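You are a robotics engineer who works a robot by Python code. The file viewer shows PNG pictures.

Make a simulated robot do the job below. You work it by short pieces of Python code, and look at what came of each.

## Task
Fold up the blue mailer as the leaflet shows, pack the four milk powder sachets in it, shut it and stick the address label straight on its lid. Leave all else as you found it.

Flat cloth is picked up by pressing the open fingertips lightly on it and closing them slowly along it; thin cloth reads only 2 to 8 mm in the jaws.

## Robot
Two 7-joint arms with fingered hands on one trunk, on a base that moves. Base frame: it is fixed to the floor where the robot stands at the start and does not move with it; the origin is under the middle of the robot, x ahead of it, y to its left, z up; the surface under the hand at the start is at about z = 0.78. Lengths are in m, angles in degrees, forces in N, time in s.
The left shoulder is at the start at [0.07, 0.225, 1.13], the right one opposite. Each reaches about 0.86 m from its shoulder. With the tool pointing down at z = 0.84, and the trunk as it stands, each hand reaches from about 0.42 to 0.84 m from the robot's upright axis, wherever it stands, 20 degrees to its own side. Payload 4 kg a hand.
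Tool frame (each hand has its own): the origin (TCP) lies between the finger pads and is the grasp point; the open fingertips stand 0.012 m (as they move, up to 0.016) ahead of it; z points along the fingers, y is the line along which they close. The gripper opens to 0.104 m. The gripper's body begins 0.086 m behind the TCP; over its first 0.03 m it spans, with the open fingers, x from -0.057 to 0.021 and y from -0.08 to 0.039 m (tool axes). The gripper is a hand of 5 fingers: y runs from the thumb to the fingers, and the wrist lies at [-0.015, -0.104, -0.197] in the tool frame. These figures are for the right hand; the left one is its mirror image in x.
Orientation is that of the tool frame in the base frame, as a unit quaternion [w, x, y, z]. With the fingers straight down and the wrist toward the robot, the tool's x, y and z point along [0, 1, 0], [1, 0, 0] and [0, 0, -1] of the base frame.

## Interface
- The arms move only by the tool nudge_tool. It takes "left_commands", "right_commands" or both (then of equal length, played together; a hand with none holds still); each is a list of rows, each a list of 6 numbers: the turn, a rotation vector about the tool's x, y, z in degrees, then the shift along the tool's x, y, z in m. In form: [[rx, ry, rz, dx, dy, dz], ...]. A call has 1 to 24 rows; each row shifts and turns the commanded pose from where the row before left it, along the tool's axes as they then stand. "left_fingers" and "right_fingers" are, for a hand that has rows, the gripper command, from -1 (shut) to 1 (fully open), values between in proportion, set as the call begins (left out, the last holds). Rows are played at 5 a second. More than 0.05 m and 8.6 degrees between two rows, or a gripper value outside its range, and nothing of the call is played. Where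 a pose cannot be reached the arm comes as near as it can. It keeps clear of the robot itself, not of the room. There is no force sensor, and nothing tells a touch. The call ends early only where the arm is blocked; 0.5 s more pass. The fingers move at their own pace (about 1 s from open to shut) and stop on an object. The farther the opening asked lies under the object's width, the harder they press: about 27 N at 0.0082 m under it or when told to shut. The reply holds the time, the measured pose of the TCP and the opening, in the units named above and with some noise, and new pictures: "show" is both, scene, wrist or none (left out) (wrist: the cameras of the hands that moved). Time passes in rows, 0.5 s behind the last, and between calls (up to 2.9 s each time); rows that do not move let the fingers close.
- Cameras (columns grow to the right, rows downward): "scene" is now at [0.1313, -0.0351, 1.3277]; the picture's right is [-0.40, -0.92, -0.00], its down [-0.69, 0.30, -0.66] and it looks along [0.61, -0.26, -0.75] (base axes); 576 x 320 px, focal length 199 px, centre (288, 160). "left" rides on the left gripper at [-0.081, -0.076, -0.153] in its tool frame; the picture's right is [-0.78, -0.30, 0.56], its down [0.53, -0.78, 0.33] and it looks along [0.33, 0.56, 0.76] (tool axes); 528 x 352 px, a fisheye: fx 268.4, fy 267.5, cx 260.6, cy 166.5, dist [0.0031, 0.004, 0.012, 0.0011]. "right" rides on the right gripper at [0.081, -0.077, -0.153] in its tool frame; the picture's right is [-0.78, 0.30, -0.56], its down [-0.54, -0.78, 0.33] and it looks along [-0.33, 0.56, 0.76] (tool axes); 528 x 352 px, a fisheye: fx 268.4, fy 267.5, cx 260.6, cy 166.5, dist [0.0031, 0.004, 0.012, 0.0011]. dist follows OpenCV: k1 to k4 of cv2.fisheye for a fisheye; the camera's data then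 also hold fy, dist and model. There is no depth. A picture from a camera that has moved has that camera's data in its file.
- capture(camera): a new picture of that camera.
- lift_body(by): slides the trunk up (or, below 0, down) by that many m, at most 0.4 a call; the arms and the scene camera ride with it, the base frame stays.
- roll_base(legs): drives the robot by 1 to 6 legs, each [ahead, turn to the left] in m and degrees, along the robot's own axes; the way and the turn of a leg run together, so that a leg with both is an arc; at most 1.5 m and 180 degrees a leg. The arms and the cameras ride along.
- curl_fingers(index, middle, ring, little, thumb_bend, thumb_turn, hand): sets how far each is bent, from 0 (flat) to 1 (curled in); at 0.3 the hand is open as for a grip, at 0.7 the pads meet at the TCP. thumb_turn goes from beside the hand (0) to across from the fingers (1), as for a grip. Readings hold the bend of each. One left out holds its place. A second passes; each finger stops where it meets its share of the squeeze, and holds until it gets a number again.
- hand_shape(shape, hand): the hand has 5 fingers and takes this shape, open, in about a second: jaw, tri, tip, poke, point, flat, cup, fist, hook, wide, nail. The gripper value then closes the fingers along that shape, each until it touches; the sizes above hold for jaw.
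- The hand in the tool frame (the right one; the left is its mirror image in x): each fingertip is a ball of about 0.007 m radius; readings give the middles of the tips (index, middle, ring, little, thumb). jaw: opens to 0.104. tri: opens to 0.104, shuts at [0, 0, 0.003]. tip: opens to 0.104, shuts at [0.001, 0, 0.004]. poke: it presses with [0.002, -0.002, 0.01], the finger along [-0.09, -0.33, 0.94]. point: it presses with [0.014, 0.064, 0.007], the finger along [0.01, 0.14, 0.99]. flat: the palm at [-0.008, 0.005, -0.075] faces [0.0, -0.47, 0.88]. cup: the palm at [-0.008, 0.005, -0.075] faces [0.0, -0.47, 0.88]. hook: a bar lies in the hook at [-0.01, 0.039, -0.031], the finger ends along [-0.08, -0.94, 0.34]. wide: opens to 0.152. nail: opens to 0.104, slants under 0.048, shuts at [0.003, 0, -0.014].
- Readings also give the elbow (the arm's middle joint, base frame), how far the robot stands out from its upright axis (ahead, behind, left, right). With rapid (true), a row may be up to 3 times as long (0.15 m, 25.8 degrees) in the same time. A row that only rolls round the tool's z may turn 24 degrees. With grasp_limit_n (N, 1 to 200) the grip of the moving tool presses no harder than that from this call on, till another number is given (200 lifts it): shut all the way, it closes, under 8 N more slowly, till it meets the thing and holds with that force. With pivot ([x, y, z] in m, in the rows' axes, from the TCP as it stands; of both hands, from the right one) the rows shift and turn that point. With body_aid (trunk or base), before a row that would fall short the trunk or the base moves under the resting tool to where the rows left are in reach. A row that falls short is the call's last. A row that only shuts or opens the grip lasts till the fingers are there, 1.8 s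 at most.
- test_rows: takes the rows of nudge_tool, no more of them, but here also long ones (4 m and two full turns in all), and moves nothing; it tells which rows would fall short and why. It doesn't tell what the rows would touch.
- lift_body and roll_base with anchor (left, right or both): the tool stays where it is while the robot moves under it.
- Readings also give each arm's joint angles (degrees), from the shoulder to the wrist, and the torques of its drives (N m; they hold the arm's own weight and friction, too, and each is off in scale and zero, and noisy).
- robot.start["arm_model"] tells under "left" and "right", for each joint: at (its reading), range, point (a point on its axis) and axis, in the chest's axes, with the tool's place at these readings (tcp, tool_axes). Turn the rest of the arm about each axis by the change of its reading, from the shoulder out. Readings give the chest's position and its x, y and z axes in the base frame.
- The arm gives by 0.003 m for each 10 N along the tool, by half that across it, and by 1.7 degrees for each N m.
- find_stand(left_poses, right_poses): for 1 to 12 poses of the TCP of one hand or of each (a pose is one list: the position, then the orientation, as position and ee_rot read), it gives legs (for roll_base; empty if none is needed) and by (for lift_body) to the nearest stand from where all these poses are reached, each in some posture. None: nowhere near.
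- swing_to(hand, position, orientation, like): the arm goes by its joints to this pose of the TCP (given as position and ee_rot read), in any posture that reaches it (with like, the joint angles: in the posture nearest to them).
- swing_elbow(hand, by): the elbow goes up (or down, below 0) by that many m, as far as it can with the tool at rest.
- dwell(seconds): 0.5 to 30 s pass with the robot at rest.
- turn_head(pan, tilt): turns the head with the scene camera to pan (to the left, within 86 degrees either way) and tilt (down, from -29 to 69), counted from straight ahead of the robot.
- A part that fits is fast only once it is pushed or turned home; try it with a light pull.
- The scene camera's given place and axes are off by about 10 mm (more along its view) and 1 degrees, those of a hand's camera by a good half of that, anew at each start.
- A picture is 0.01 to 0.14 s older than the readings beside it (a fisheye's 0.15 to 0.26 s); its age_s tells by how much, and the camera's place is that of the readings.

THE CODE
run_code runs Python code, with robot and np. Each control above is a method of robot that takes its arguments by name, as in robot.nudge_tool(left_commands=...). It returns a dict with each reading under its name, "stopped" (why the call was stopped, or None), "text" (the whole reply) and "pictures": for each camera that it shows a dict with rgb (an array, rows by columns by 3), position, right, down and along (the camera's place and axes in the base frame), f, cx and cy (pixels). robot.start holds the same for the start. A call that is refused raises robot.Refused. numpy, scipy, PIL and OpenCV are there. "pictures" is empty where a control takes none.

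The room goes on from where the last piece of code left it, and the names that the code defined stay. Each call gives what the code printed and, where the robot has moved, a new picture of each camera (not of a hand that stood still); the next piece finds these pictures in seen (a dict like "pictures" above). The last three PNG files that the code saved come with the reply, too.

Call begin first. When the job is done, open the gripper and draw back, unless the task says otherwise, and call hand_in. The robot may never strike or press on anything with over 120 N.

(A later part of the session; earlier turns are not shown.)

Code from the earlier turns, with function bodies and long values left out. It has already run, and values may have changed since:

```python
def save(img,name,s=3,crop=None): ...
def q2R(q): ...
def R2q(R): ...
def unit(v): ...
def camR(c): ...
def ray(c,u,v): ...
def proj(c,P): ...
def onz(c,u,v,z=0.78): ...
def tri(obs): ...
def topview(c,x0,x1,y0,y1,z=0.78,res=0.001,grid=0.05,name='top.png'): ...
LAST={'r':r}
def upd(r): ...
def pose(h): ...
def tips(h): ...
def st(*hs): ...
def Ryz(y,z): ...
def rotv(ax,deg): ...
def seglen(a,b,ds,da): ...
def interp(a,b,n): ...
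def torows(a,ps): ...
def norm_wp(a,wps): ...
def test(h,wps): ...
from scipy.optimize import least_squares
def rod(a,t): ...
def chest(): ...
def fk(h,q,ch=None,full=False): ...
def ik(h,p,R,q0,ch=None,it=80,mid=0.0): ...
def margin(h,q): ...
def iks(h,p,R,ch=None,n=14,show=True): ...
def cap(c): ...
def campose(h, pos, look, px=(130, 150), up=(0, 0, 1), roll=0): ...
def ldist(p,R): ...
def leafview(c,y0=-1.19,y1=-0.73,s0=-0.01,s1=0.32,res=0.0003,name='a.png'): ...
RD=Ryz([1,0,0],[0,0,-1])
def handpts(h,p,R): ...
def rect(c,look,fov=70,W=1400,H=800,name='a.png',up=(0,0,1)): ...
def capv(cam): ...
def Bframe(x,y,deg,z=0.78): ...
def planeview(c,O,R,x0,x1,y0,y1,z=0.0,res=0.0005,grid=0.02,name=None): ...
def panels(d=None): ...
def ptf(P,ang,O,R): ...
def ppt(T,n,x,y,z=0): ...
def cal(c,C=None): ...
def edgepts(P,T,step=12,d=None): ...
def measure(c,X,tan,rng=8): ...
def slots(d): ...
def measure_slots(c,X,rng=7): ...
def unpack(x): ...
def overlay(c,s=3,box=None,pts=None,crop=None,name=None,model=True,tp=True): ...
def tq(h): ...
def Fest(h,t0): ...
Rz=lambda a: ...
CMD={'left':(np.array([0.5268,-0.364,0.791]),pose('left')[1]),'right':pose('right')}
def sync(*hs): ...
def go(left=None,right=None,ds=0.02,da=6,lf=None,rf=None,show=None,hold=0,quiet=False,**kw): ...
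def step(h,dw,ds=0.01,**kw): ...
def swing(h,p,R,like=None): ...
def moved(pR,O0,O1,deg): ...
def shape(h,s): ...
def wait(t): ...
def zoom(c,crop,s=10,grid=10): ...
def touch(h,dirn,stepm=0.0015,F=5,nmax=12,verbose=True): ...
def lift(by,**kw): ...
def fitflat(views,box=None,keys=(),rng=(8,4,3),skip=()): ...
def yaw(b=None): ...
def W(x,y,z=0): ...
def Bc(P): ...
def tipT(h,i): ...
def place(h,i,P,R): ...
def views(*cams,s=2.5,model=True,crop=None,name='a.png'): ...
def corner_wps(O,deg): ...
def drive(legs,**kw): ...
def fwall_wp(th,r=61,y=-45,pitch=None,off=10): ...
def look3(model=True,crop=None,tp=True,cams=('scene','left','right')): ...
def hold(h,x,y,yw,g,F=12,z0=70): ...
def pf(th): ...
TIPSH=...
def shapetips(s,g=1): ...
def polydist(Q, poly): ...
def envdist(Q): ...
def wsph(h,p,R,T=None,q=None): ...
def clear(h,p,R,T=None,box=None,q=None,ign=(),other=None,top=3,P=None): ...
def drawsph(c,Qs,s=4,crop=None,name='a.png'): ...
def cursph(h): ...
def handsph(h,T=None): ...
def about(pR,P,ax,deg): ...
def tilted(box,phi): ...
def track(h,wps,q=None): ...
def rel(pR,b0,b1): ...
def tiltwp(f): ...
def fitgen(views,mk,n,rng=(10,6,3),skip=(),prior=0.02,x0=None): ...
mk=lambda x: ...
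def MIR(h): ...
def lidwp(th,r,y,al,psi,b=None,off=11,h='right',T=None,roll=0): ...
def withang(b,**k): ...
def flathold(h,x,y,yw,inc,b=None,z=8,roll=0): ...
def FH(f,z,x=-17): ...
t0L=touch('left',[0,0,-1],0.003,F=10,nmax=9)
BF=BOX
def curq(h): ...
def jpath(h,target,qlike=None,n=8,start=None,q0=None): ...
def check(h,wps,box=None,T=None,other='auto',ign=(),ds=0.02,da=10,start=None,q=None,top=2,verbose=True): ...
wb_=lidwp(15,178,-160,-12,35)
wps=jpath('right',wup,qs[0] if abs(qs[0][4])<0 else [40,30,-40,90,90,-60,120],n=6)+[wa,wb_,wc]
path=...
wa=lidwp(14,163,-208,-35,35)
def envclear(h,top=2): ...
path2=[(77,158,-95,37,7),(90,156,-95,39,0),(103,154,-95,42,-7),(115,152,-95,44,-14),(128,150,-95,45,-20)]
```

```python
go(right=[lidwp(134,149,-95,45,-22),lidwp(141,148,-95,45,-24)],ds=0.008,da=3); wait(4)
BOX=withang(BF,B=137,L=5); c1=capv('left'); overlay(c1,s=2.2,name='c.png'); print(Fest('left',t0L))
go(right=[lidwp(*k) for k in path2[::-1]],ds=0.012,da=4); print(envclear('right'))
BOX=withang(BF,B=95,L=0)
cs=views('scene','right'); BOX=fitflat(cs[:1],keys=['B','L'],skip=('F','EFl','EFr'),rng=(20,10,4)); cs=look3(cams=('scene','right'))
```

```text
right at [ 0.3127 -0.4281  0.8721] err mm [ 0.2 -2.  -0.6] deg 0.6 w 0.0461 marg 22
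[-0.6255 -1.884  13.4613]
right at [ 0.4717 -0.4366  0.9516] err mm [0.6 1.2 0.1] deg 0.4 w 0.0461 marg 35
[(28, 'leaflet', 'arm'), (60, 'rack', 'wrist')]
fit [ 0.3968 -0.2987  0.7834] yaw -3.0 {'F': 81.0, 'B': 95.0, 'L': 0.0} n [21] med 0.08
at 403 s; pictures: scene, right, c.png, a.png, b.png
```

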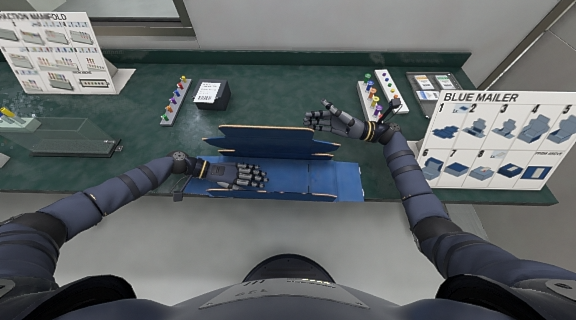

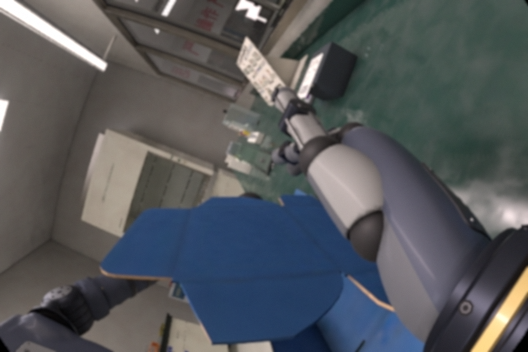

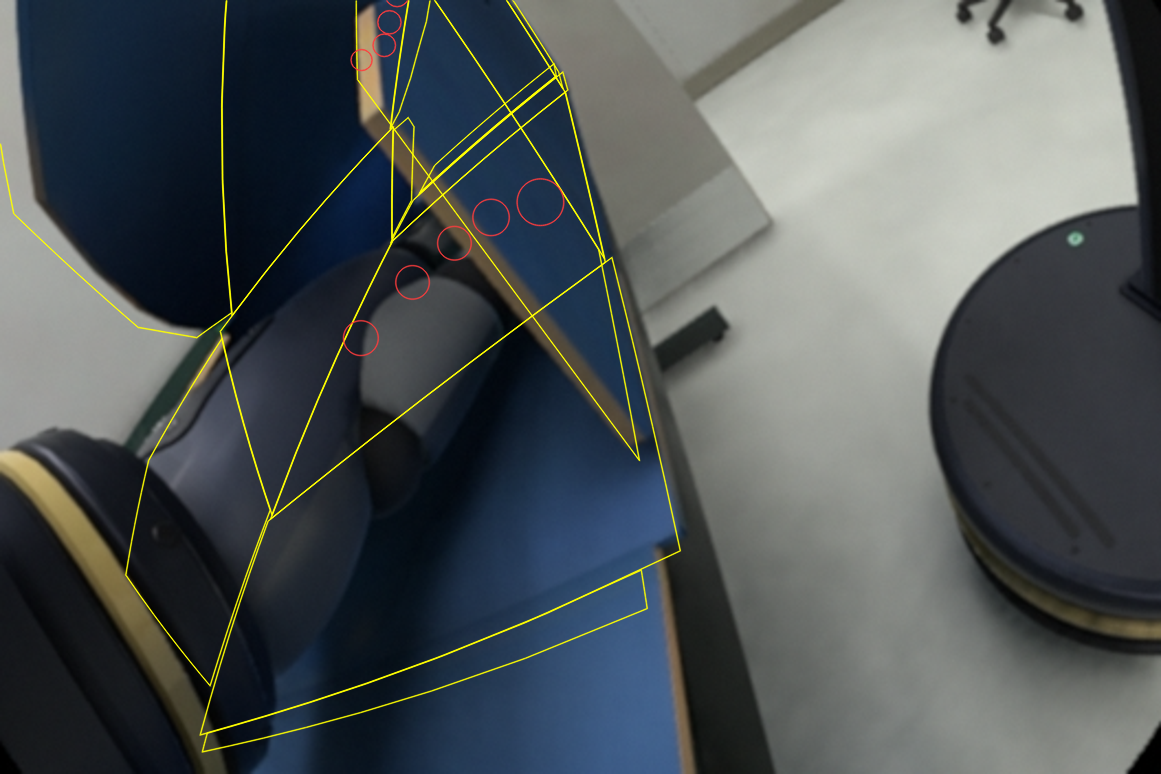

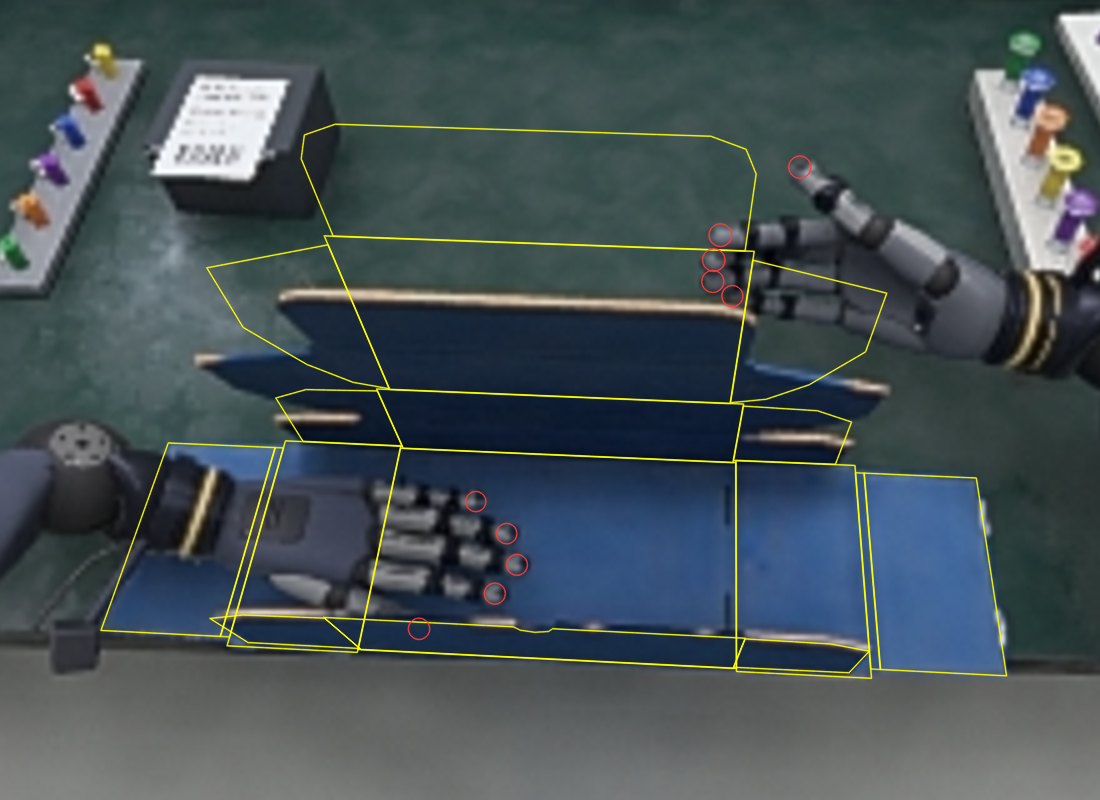

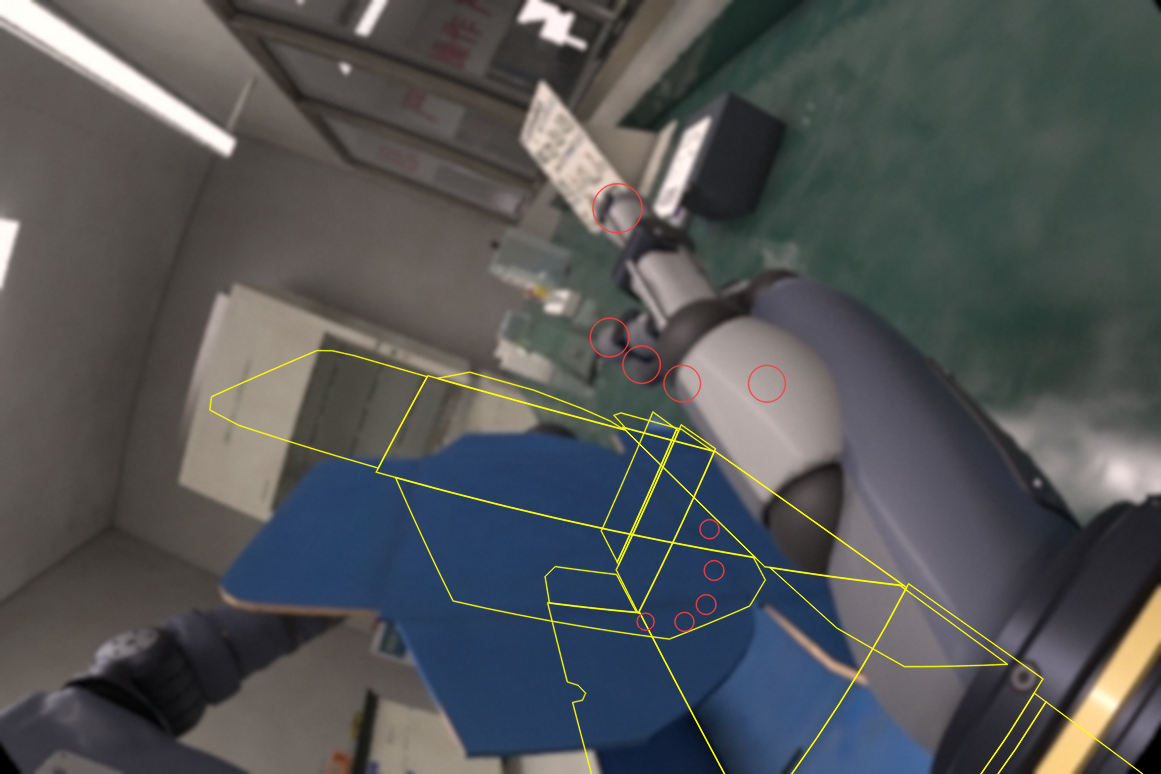

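```python
DISP={}
def look3(model=True,crop=None,tp=True,cams=('scene','left','right'),new=True,s=2.2):
    cs=views(*cams) if new else LAST['cs']
    for c,n in zip(cs,'abc'):
        if c['cam']=='scene':
            u=proj(cal(c),W(30,0,90)); k=crop or (max(0,int(u[0])-110),max(0,int(u[1])-85),int(u[0])+110,int(u[1])+75)
            overlay(c,s=5,crop=k,name=n+'.png',model=model,tp=tp); DISP[n]=(cal(c),5,k[0],k[1])
        else: overlay(c,s=s,name=n+'.png',model=model,tp=tp); DISP[n]=(cal(c),s,0,0)
    return cs
def px(n,u,v):
    c,s,x0,y0=DISP[n]; return c,(u+0.5)/s-0.5+x0,(v+0.5)/s-0.5+y0
def corner(panel,i): return panels()[panel][3][i]
def fitpts(obs,keys,pose_=False,box=None):
    box=box or BOX; P=panels()
    def un(x):
        a=dict(box['ang'])
        for i,k in enumerate(keys): a[k]=a.get(k,0)+x[i]
        return dict(O=box['O']+(np.array([x[-3],x[-2],0])*1e-3 if pose_ else 0),R=(Rz(x[-1]) if pose_ else np.eye(3))@box['R'],ang=a)
    def f(x):
        b=un(x); T=ptf(P,b['ang'],b['O'],b['R']); e=[]
        for n,u,v,pn,i in obs:
            c,uu,vv=px(n,u,v); q=P[pn][3][i] if isinstance(i,int) else i; e+=list(proj(c,ppt(T,pn,q[0],q[1],-1.5))-[uu,vv])
        return np.r_[e,x*0.01]
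    s=least_squares(f,np.zeros(len(keys)+(3 if pose_ else 0)),loss='soft_l1'); b=un(s.x)
    print(b['O'],'yaw %.1f'%yaw(b),{k:round(float(v),1) for k,v in b['ang'].items()},'res',s.fun[:2*len(obs)].round(1)); return b
cs=look3(new=False,crop=(169,71,389,231)); 
cs0=cs; DISP['a']=(cal(cs[0]),5,0,0)
u=proj(cal(cs[0]),W(30,0,40)); DISP['a']=(cal(cs[0]),5,int(u[0])-110,int(u[1])-95)
BOX=fitpts([('a',197,359,'Dl',4),('a',888,389,'Dr',4),('a',277,420,'EBl',2),('a',853,442,'EBr',2),('b',468,754,'Dr',4),('b',378,611,'T',7)],['B','L'])
wait(30); cs=look3(cams=('scene','right'))
```

```text
[ 0.3968 -0.2987  0.7834] yaw -3.0 {'F': 81.0, 'B': 110.4, 'L': -0.1} res [ -2.   -0.9   0.4  -1.3  -1.2  -0.1  -0.3   0.4 -13.9   0.4  -4.4   0.3]
at 433 s; pictures: scene, left, a.png, b.png
```

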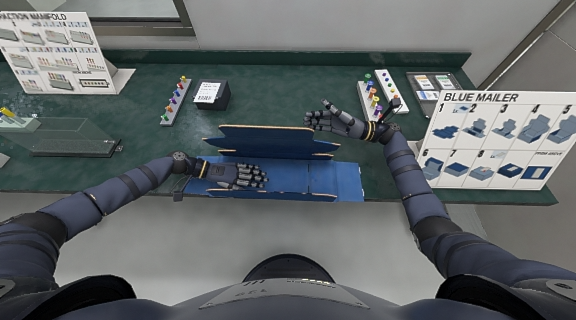

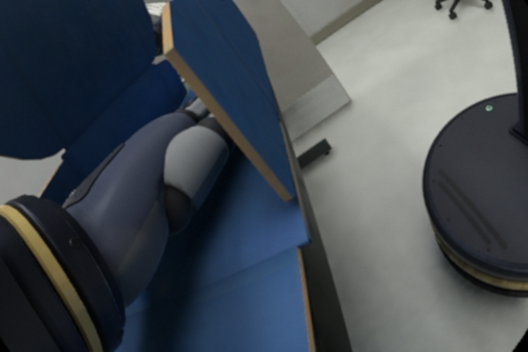

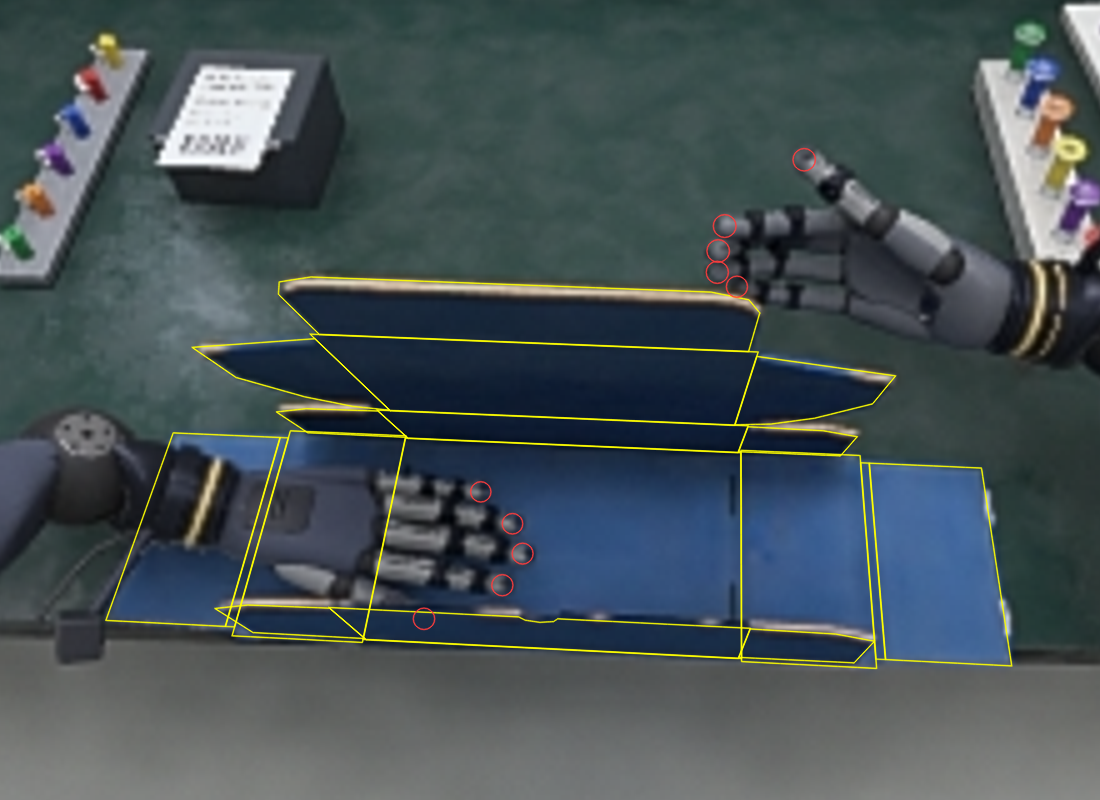

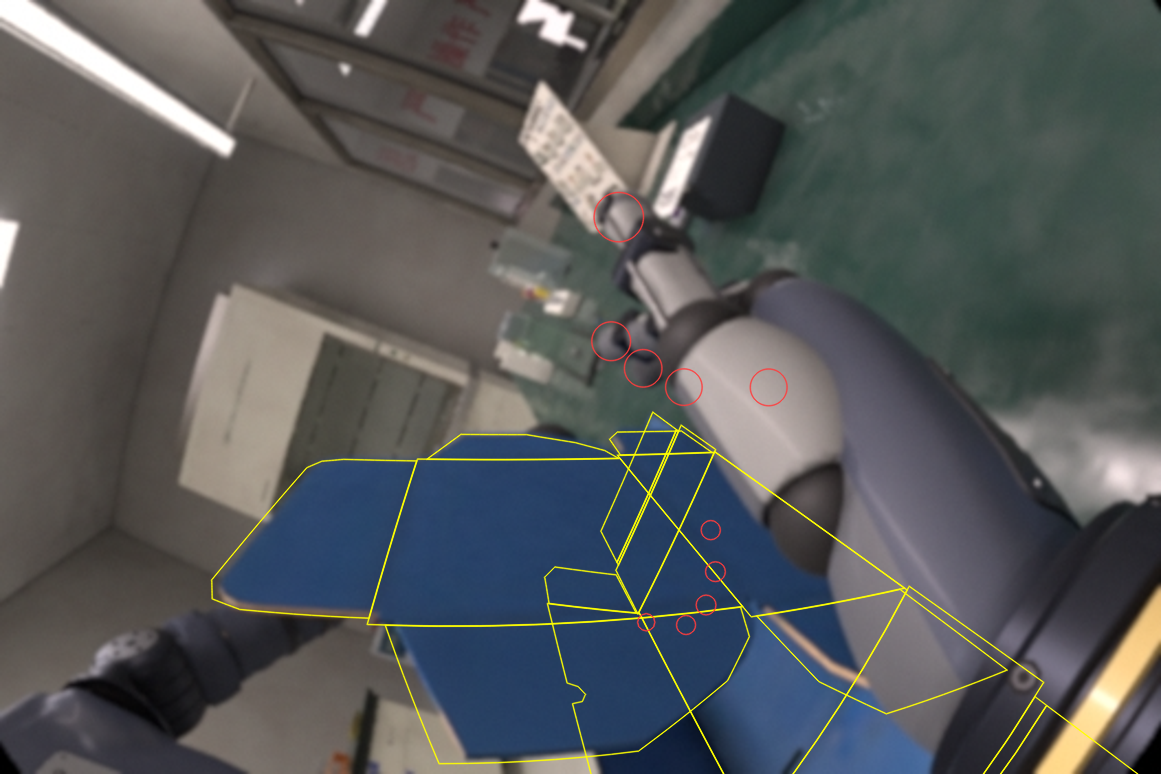

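```python
TPT=np.array(TIPSH['point'])
def fingerR(yw,pitch,b=None,roll=0):
    # pitch: how far the finger is tipped forward from straight down
    return (b or BOX)['R']@Rz(yw)@RD@rotv([1,0,0],-pitch)@rotv([0,0,1],roll)
def tipwp(h,P,R,T=TPT,i=0): return (np.array(P)-R@(T[i]*MIR(h)),R)
w1=lidwp(65,165,-110,15,5); w2=lidwp(62,190,-190,-10,-10); 
w3=(np.array([0.50,-0.56,1.08]),Ryz([0.6,-0.6,-0.3],[0.35,0.5,-0.6])); w4=(np.array([0.40,-0.55,1.05]),Rz(10)@RD)
wps=[w1,w2,w3,w4]; check('right',wps,top=3); print(test('right',wps))
```

```text
0 [(27.1, 'leaflet', 'arm'), (68.6, 'EBr', 'palm'), (69.9, 'Dr', 'palm')] marg 42  [ 13.  21.  -8.  92.  99. -58.  43.]
1 [(53.0, 'leaflet', 'wrist'), (83.5, 'Dr', 'palm'), (92.6, 'EBr', 'lit_p')] marg 33  [ 16.  38. -13. 111.  67. -54.  80.]
2 [(85.2, 'leaflet', 'lit_tip'), (120.1, 'Dr', 'palm'), (126.2, 'rack', 'lit_d')] marg 15  [ 51.  56. -35. 129.  48. -92. 121.]
3 [(84.8, 'leaflet', 'lit_tip'), (102.0, 'Dr', 'idx_tip'), (120.9, 'T', 'thb_d')] marg 7  [ 84.  67. -71. 137.  66. -82.  60.]
every row is in reach
right fingertips at the last pose, as now bent (base frame): [[0.458, -0.535, 1.046], [0.46, -0.552, 1.045], [0.464, -0.569, 1.049], [0.471, -0.589, 1.073], [0.449, -0.501, 1.096]]
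at 433 s; pictures: scene
```

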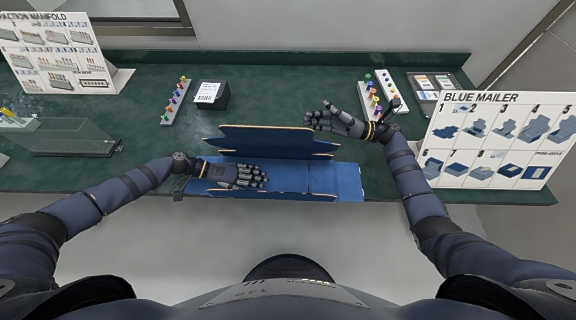

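```python
def gosafe(h,wps,lim=15,**kw):
    for w in wps:
        go(**{h:[w]},quiet=True,**kw); e=envclear(h,3); err=pose(h)[0]-CMD[h][0]
        print(h,pose(h)[0],'err',(err*1000).round(1),'marg %.0f'%margin(h,curq(h)),e)
        if min(d for d,n,_ in e if n!='table')<lim or LAST['r']['stopped']: print('HALT'); return False
    return True
w4=(np.array([0.43,-0.55,1.03]),Rz(10)@RD)
gosafe('right',[w1,w2,w3,w4],ds=0.02)
shape('right','point')
cl=CMD['left']; r=upd(robot.roll_base(legs=[[-0.08,0]],anchor='left')); print(r['robot x, y, heading'],pose('left')[0]-cl[0],Fest('left',t0L)); sync('right'); st()
def lidpt(th,r,y,off=8,b=None):
    b=b or BOX; t=np.radians(th); return b['O']+b['R']@np.array([76.5+r*np.cos(t)-off*np.sin(t),y,r*np.sin(t)+off*np.cos(t)])/1000
Rp=fingerR(30,45)
wps=[tipwp('right',lidpt(110,175,-110,60),Rp),tipwp('right',lidpt(110,170,-60,20),Rp)]
check('right',wps,T=TPT,top=3)
ths=(110,100,90,80,70); check('right',[tipwp('right',lidpt(t,170,-60),Rp) for t in ths],box=[withang(BOX,B=t) for t in ths],T=TPT,top=3)
```

```text
right [ 0.5021 -0.4346  0.9598] err [ 1.9 -0.2 -1.1] marg 50 [(45, 'leaflet', 'wrist'), (99, 'table', 'lit_tip'), (127, 'rack', 'cuff')]
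right [ 0.5178 -0.4868  0.9818] err [ 1.5  0.1 -0.9] marg 33 [(93, 'leaflet', 'wrist'), (124, 'rack', 'lit_p'), (130, 'table', 'lit_tip')]
right [ 0.5007 -0.5601  1.0783] err [ 0.7 -0.1 -1.7] marg 16 [(85, 'leaflet', 'lit_tip'), (187, 'rack', 'rng_tip'), (245, 'table', 'arm')]
right [ 0.4303 -0.5504  1.0291] err [ 0.3 -0.4 -0.9] marg 12 [(134, 'leaflet', 'lit_tip'), (197, 'rack', 'rng_tip'), (238, 'table', 'mid_tip')]
[-0.1153, -0.3461, 0.6] [-0.001  -0.0021  0.0061] [-1.4027  0.6671  9.9462]
left p [ 0.3765 -0.1826  0.7282] y [-0.04 -0.92  0.38] z [-0.02 -0.38 -0.92] w 0.0001 q [40.1, 38.6, -62.1, 62.9, 124.7, -63.9, -101.8] elb [0.1271, 0.0707, 0.9985]
right p [ 0.3495 -0.5507  1.0286] y [0.98 0.18 0.  ] z [-0.  0. -1.] w 0.0 q [54.0, 55.8, -41.8, 132.0, 55.9, -92.6, 49.6] elb [0.124, -0.837, 1.0946]
0 [(1.9, 'Dr', 'idx_tip'), (35.1, 'L', 'idx_tip'), (41.5, 'EFr', 'thb_d')] marg 2  [  4.  51. -53. 129. -49. -36.  84.]
1 [(11.5, 'L', 'idx_tip'), (35.2, 'T', 'idx_p'), (36.1, 'Dr', 'lit_p')] marg 16  [ 13.  40. -55. 124. -37. -38.  71.]
0 [(0.7, 'L', 'idx_tip'), (25.3, 'Dr', 'lit_p'), (27.1, 'T', 'idx_p')] marg 21  [ 12.  39. -52. 123. -33. -36.  66.]
1 [(0.7, 'L', 'idx_tip'), (26.2, 'Dr', 'rng_p'), (33.8, 'T', 'idx_p')] marg 24  [ 17.  38. -52. 120. -28. -36.  65.]
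2 [(0.7, 'L', 'idx_tip'), (25.9, 'Dr', 'rng_p'), (40.6, 'T', 'idx_p')] marg 28  [ 22.  37. -52. 116. -24. -34.  64.]
3 [(0.7, 'L', 'idx_tip'), (24.8, 'Dr', 'rng_p'), (44.5, 'T', 'idx_d')] marg 34  [ 25.  36. -52. 110. -21. -31.  63.]
4 [(0.7, 'L', 'idx_tip'), (22.9, 'Dr', 'rng_p'), (47.5, 'T', 'idx_d')] marg 40  [ 28.  34. -52. 104. -19. -27.  62.]
at 445 s; pictures: scene, right
```

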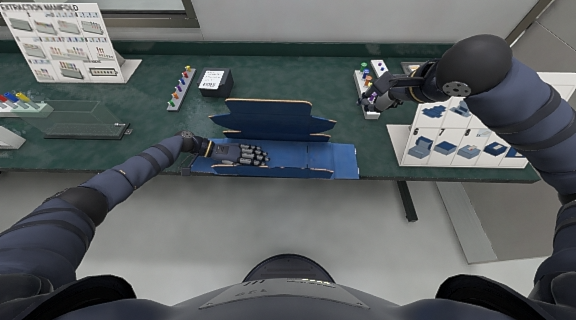

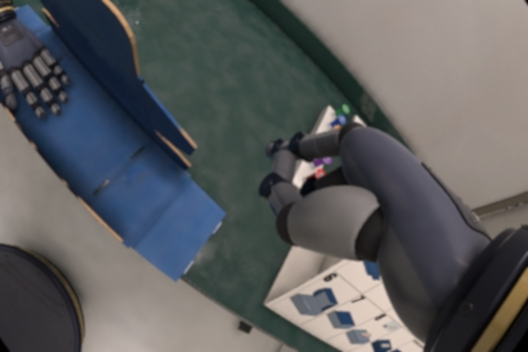

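```python
Rp=fingerR(40,40)
wps=[tipwp('right',W(-10,-240,190),fingerR(25,20)),tipwp('right',lidpt(110,170,-170,50),Rp),tipwp('right',lidpt(110,170,-60,25),Rp)]
if check('right',wps,T=TPT,top=2)>10 and 'every' in test('right',wps):
    go(right=wps,ds=0.02); t0R=tq('right')
    go(right=[tipwp('right',lidpt(t,170,-60),Rp) for t in (110,100,90,80)],ds=0.01,hold=1); print(Fest('right',t0R))
    go(right=[tipwp('right',lidpt(t,170,-60),Rp) for t in (90,100,110)]+[tipwp('right',lidpt(110,170,-60,25),Rp)],ds=0.01,hold=1)
    BOX=withang(BOX,B=95); cs=look3(cams=('scene','right'))
```

```text
0 [(49.3, 'Dr', 'idx_tip'), (113.9, 'L', 'idx_tip')] marg 4  [ 28.  82. -50. 140.  22. -41.  60.]
1 [(30.0, 'Dr', 'idx_tip'), (57.7, 'EFr', 'thb_d')] marg 5  [ -2.  64. -36. 126. -34. -12.  83.]
2 [(16.5, 'L', 'idx_tip'), (25.3, 'Dr', 'lit_p')] marg 18  [ 21.  48. -58. 124. -17. -30.  63.]
right at [ 0.3576 -0.3983  0.8947] err mm [-1.2  0.4 -0. ] deg 0.2 w 0.0 marg 19
right at [ 0.4634 -0.4043  0.9139] err mm [ 1.5 -0.2  1.6] deg 0.2 w 0.0958 marg 36
[-6.8332 -2.1489 -1.351 ]
right at [ 0.3599 -0.3997  0.8959] err mm [ 1.1 -1.   1.2] deg 0.3 w 0.0958 marg 20
at 454 s; pictures: scene, right, a.png, b.png
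```

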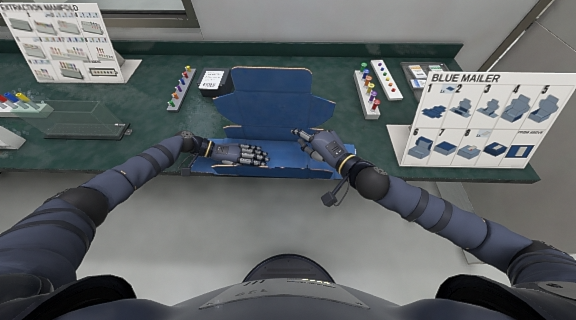

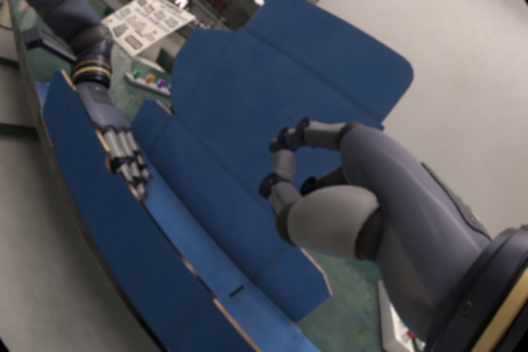

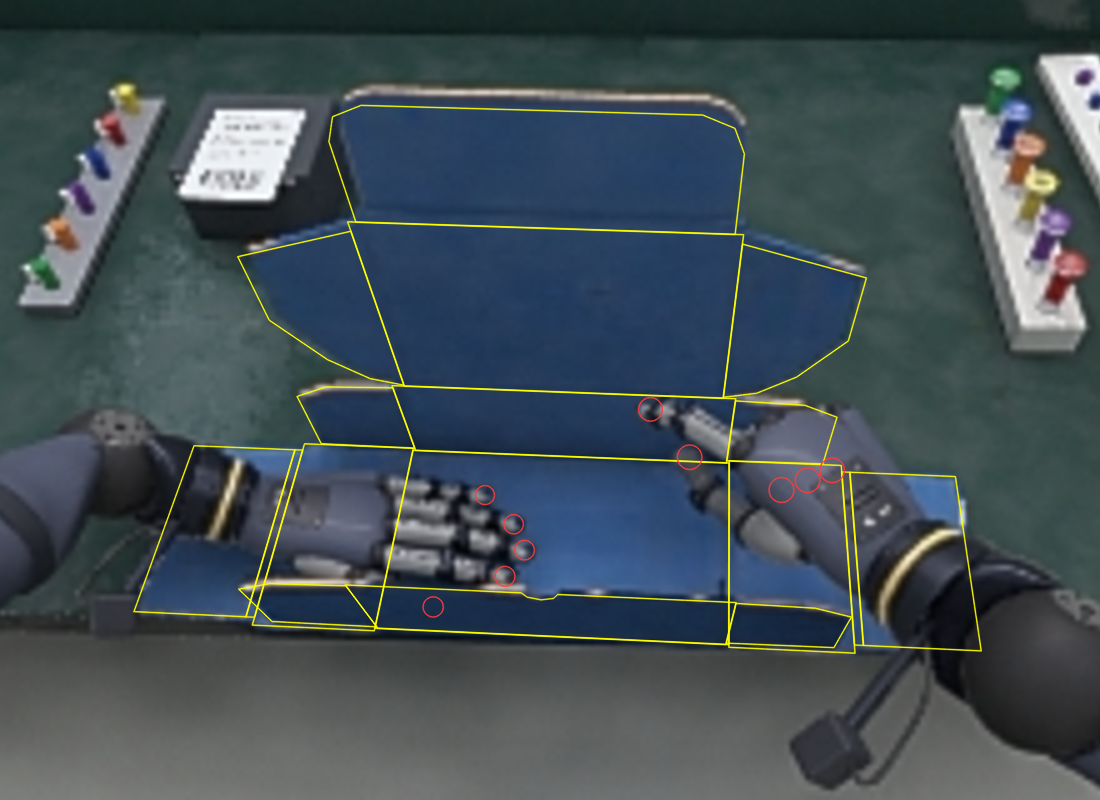

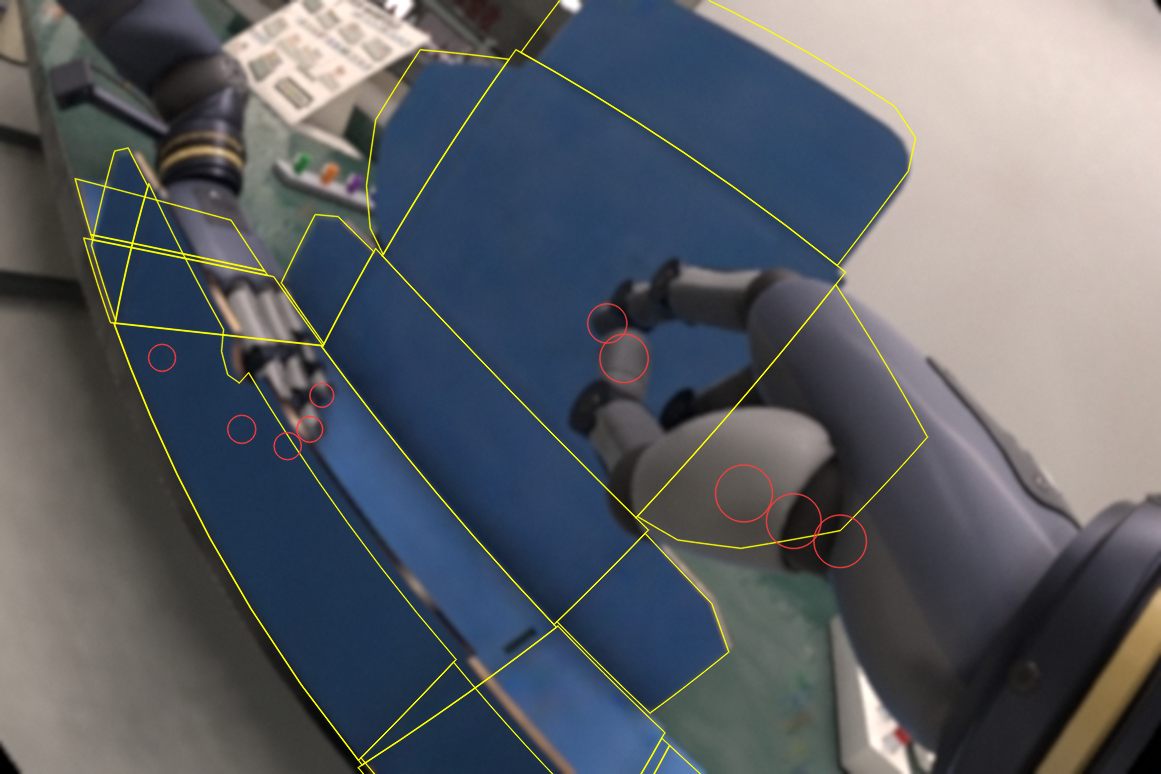

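```python
BOX=withang(BOX,B=92.5,F=84)
p=CMD['left'][0].copy()
go(left=[(p+[0,0,0.022],None)],hold=1); sync('left'); pl=CMD['left'][0].copy()
go(left=[(pl+[0.018,-0.001,0],None),(np.r_[pl[:2]+[0.018,-0.001],0.7235],None)],ds=0.006,hold=1); print(Fest('left',t0L),Bc(tips('left')))
def fwpt(th,r,y,off=10,b=None):
    b=b or BOX; t=np.radians(th); return b['O']+b['R']@np.array([-76.5-r*np.cos(t)-off*np.sin(t),y,r*np.sin(t)-off*np.cos(t)])/1000
Rp=fingerR(35,25)
wps=[tipwp('right',W(-105,-70,160),Rp),tipwp('right',fwpt(84,62,-30,25),Rp)]
print(check('right',wps,T=TPT,top=2),test('right',wps))
ths=(84,100,118); check('right',[tipwp('right',fwpt(t,62,-30),Rp) for t in ths],box=[withang(BOX,F=t) for t in ths],T=TPT,top=3)
print(clear('left',*pose('left'),box=withang(BOX,F=115),top=6))
```

```text
left at [ 0.3781 -0.1826  0.7511] err mm [ 0.6 -2.1  7. ] deg 1.7 w 0.096 marg 40
left at [ 0.3957 -0.1838  0.7251] err mm [-0.4 -0.2  1.6] deg 1.0 w 0.0 marg 40
[-2.1942  1.6042  5.5833] [[-18.5  35.3   4.1]
 [  4.1  24.6   4.5]
 [ 25.7  34.3   5.2]
 [ 47.7  58.4   6.1]
 [-47.3  80.8   6.9]]
0 [(52.8, 'F', 'thb_p'), (54.5, 'EFr', 'thb_p')] marg 1 ikerr 0.022 [ 15.  46. -57. 143.  -5. -58.  49.]
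1 [(12.3, 'F', 'idx_tip'), (30.6, 'EFr', 'lit_p')] marg 1 ikerr 0.009 [  3.  37. -60. 130. -22. -50.  50.]
12.3 right hand would fall short: row 1 (row 1: joint 4 at its end (1 is at the shoulder); short by 0.019 m and 3.0 degrees; another posture of the arm reaches the last pose; with body_aid the robot looks for a place from which the rows are in reach)
right fingertips at the last pose, as now bent (base frame): [[0.288, -0.323, 0.842], [0.227, -0.389, 0.864], [0.231, -0.404, 0.868], [0.235, -0.415, 0.872], [0.252, -0.341, 0.853]]
0 [(-0.5, 'F', 'idx_tip'), (17.2, 'EFr', 'lit_p'), (55.3, 'base', 'idx_tip')] marg 15  [  8.  38. -62. 129. -20. -51.  51.]
1 [(-0.5, 'F', 'idx_tip'), (22.0, 'EFr', 'lit_p'), (55.3, 'base', 'idx_tip')] marg 17  [ 10.  37. -61. 127. -16. -50.  50.]
2 [(-0.5, 'F', 'idx_tip'), (27.1, 'EFr', 'lit_p'), (51.9, 'base', 'idx_tip')] marg 20  [ 12.  37. -60. 124. -14. -48.  49.]
[(-6.8, 'Sl', 'thb_p'), (-5.0, 'base', 'thb_d'), (-3.4, 'table', 'thb_p'), (14.5, 'Ml', 'thb_p'), (14.8, 'Il', 'cuff'), (16.0, 'F', 'thb_tip')]
at 458 s; pictures: scene, left
```

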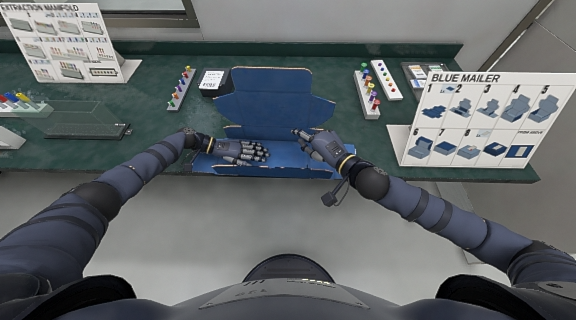

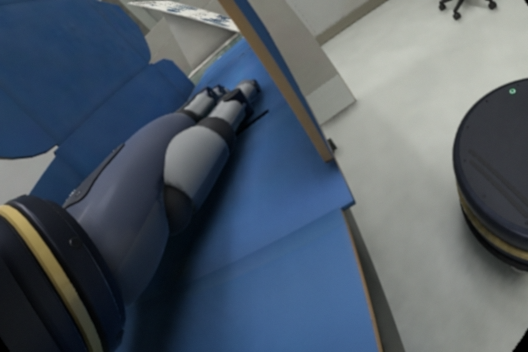

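```python
w=flathold('left',3,25,-90,20,b=BOX,z=-7); go(left=[w],ds=0.005,hold=1); print(Fest('left',t0L),Bc(tips('left')))
Rp=fingerR(55,25)
wps=[tipwp('right',W(-100,-45,125),Rp),tipwp('right',fwpt(84,62,-25,22),Rp)]
t=test('right',wps); print(t)
if check('right',wps,T=TPT,top=2)>4 and 'every' in t:
    go(right=wps,ds=0.02)
    go(right=[tipwp('right',fwpt(t,62,-25),Rp) for t in (84,92,100,108,114)],ds=0.008); wait(3)
    c1=capv('left'); overlay(c1,s=2.2,name='c.png',box=withang(BOX,F=112))
    go(right=[tipwp('right',fwpt(t,62,-25),Rp) for t in (100,90,80)]+[tipwp('right',fwpt(80,62,-25,22),Rp)],ds=0.01,hold=1)
    BOX=withang(BOX,F=90); cs=look3(cams=('scene','left'))
```

```text
left at [ 0.3963 -0.1808  0.7286] err mm [ 1.4 -1.6  4.3] deg 2.2 w 0.0 marg 42
[-0.8254 -1.2594 11.1987] [[-17.8  35.3   4. ]
 [  3.7  24.9   4.1]
 [ 25.9  33.2   3.7]
 [ 47.5  58.3   7.2]
 [-47.3  81.4   8.8]]
every row is in reach
right fingertips at the last pose, as now bent (base frame): [[0.291, -0.318, 0.842], [0.256, -0.401, 0.865], [0.266, -0.413, 0.868], [0.273, -0.423, 0.872], [0.264, -0.347, 0.854]]
0 [(39.4, 'F', 'idx_tip'), (48.2, 'EFr', 'thb_p')] marg 10  [ 32.  56. -69. 134.  14. -34.  39.]
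1 [(-0.2, 'F', 'lit_p'), (7.2, 'EFr', 'lit_p')] marg 12  [ 21.  48. -67. 125.   6. -30.  36.]
at 459 s; pictures: scene, left
```

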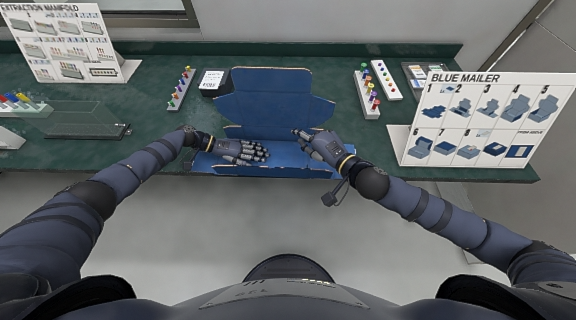

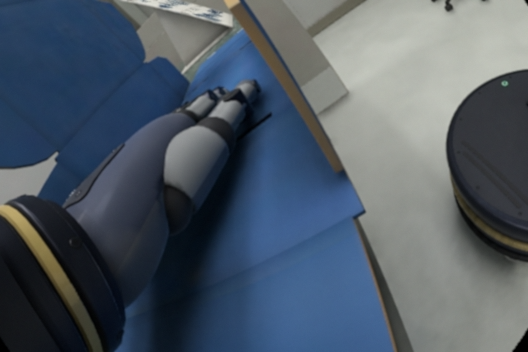

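```python
Rp=fingerR(40,25)
wps=[tipwp('right',W(-100,-35,120),Rp),tipwp('right',fwpt(84,62,-25,22),Rp)]
t=test('right',wps); print(t)
if check('right',wps,T=TPT,top=2)>4 and 'every' in t:
    go(right=wps,ds=0.02)
    go(right=[tipwp('right',fwpt(t,62,-25),Rp) for t in (84,92,100,108,114)],ds=0.008); wait(3)
    c1=capv('left'); overlay(c1,s=2.2,name='c.png',box=withang(BOX,F=112))
    go(right=[tipwp('right',fwpt(t,62,-25),Rp) for t in (100,90,80)]+[tipwp('right',fwpt(80,62,-25,22),Rp)],ds=0.01,hold=1)
    BOX=withang(BOX,F=90); cs=look3(cams=('scene','left'))
```

```text
every row is in reach
right fingertips at the last pose, as now bent (base frame): [[0.291, -0.318, 0.842], [0.236, -0.389, 0.865], [0.242, -0.403, 0.868], [0.247, -0.415, 0.872], [0.257, -0.339, 0.854]]
0 [(34.6, 'F', 'idx_tip'), (48.1, 'EFr', 'thb_p')] marg 6  [ 15.  43. -61. 138.  -7. -55.  46.]
1 [(8.7, 'F', 'idx_tip'), (22.7, 'EFr', 'lit_p')] marg 8  [  8.  40. -61. 129. -15. -46.  47.]
right at [ 0.2543 -0.3618  0.8188] err mm [0.2 1.9 2.1] deg 0.2 w 0.0958 marg 15
right at [ 0.297  -0.3642  0.8194] err mm [-1.5  1.9  1.4] deg 0.2 w 0.0 marg 20
right at [ 0.2518 -0.3628  0.8154] err mm [1.8 0.7 0.9] deg 0.2 w 0.0 marg 15
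at 469 s; pictures: scene, right, left, c.png, a.png, b.png
```

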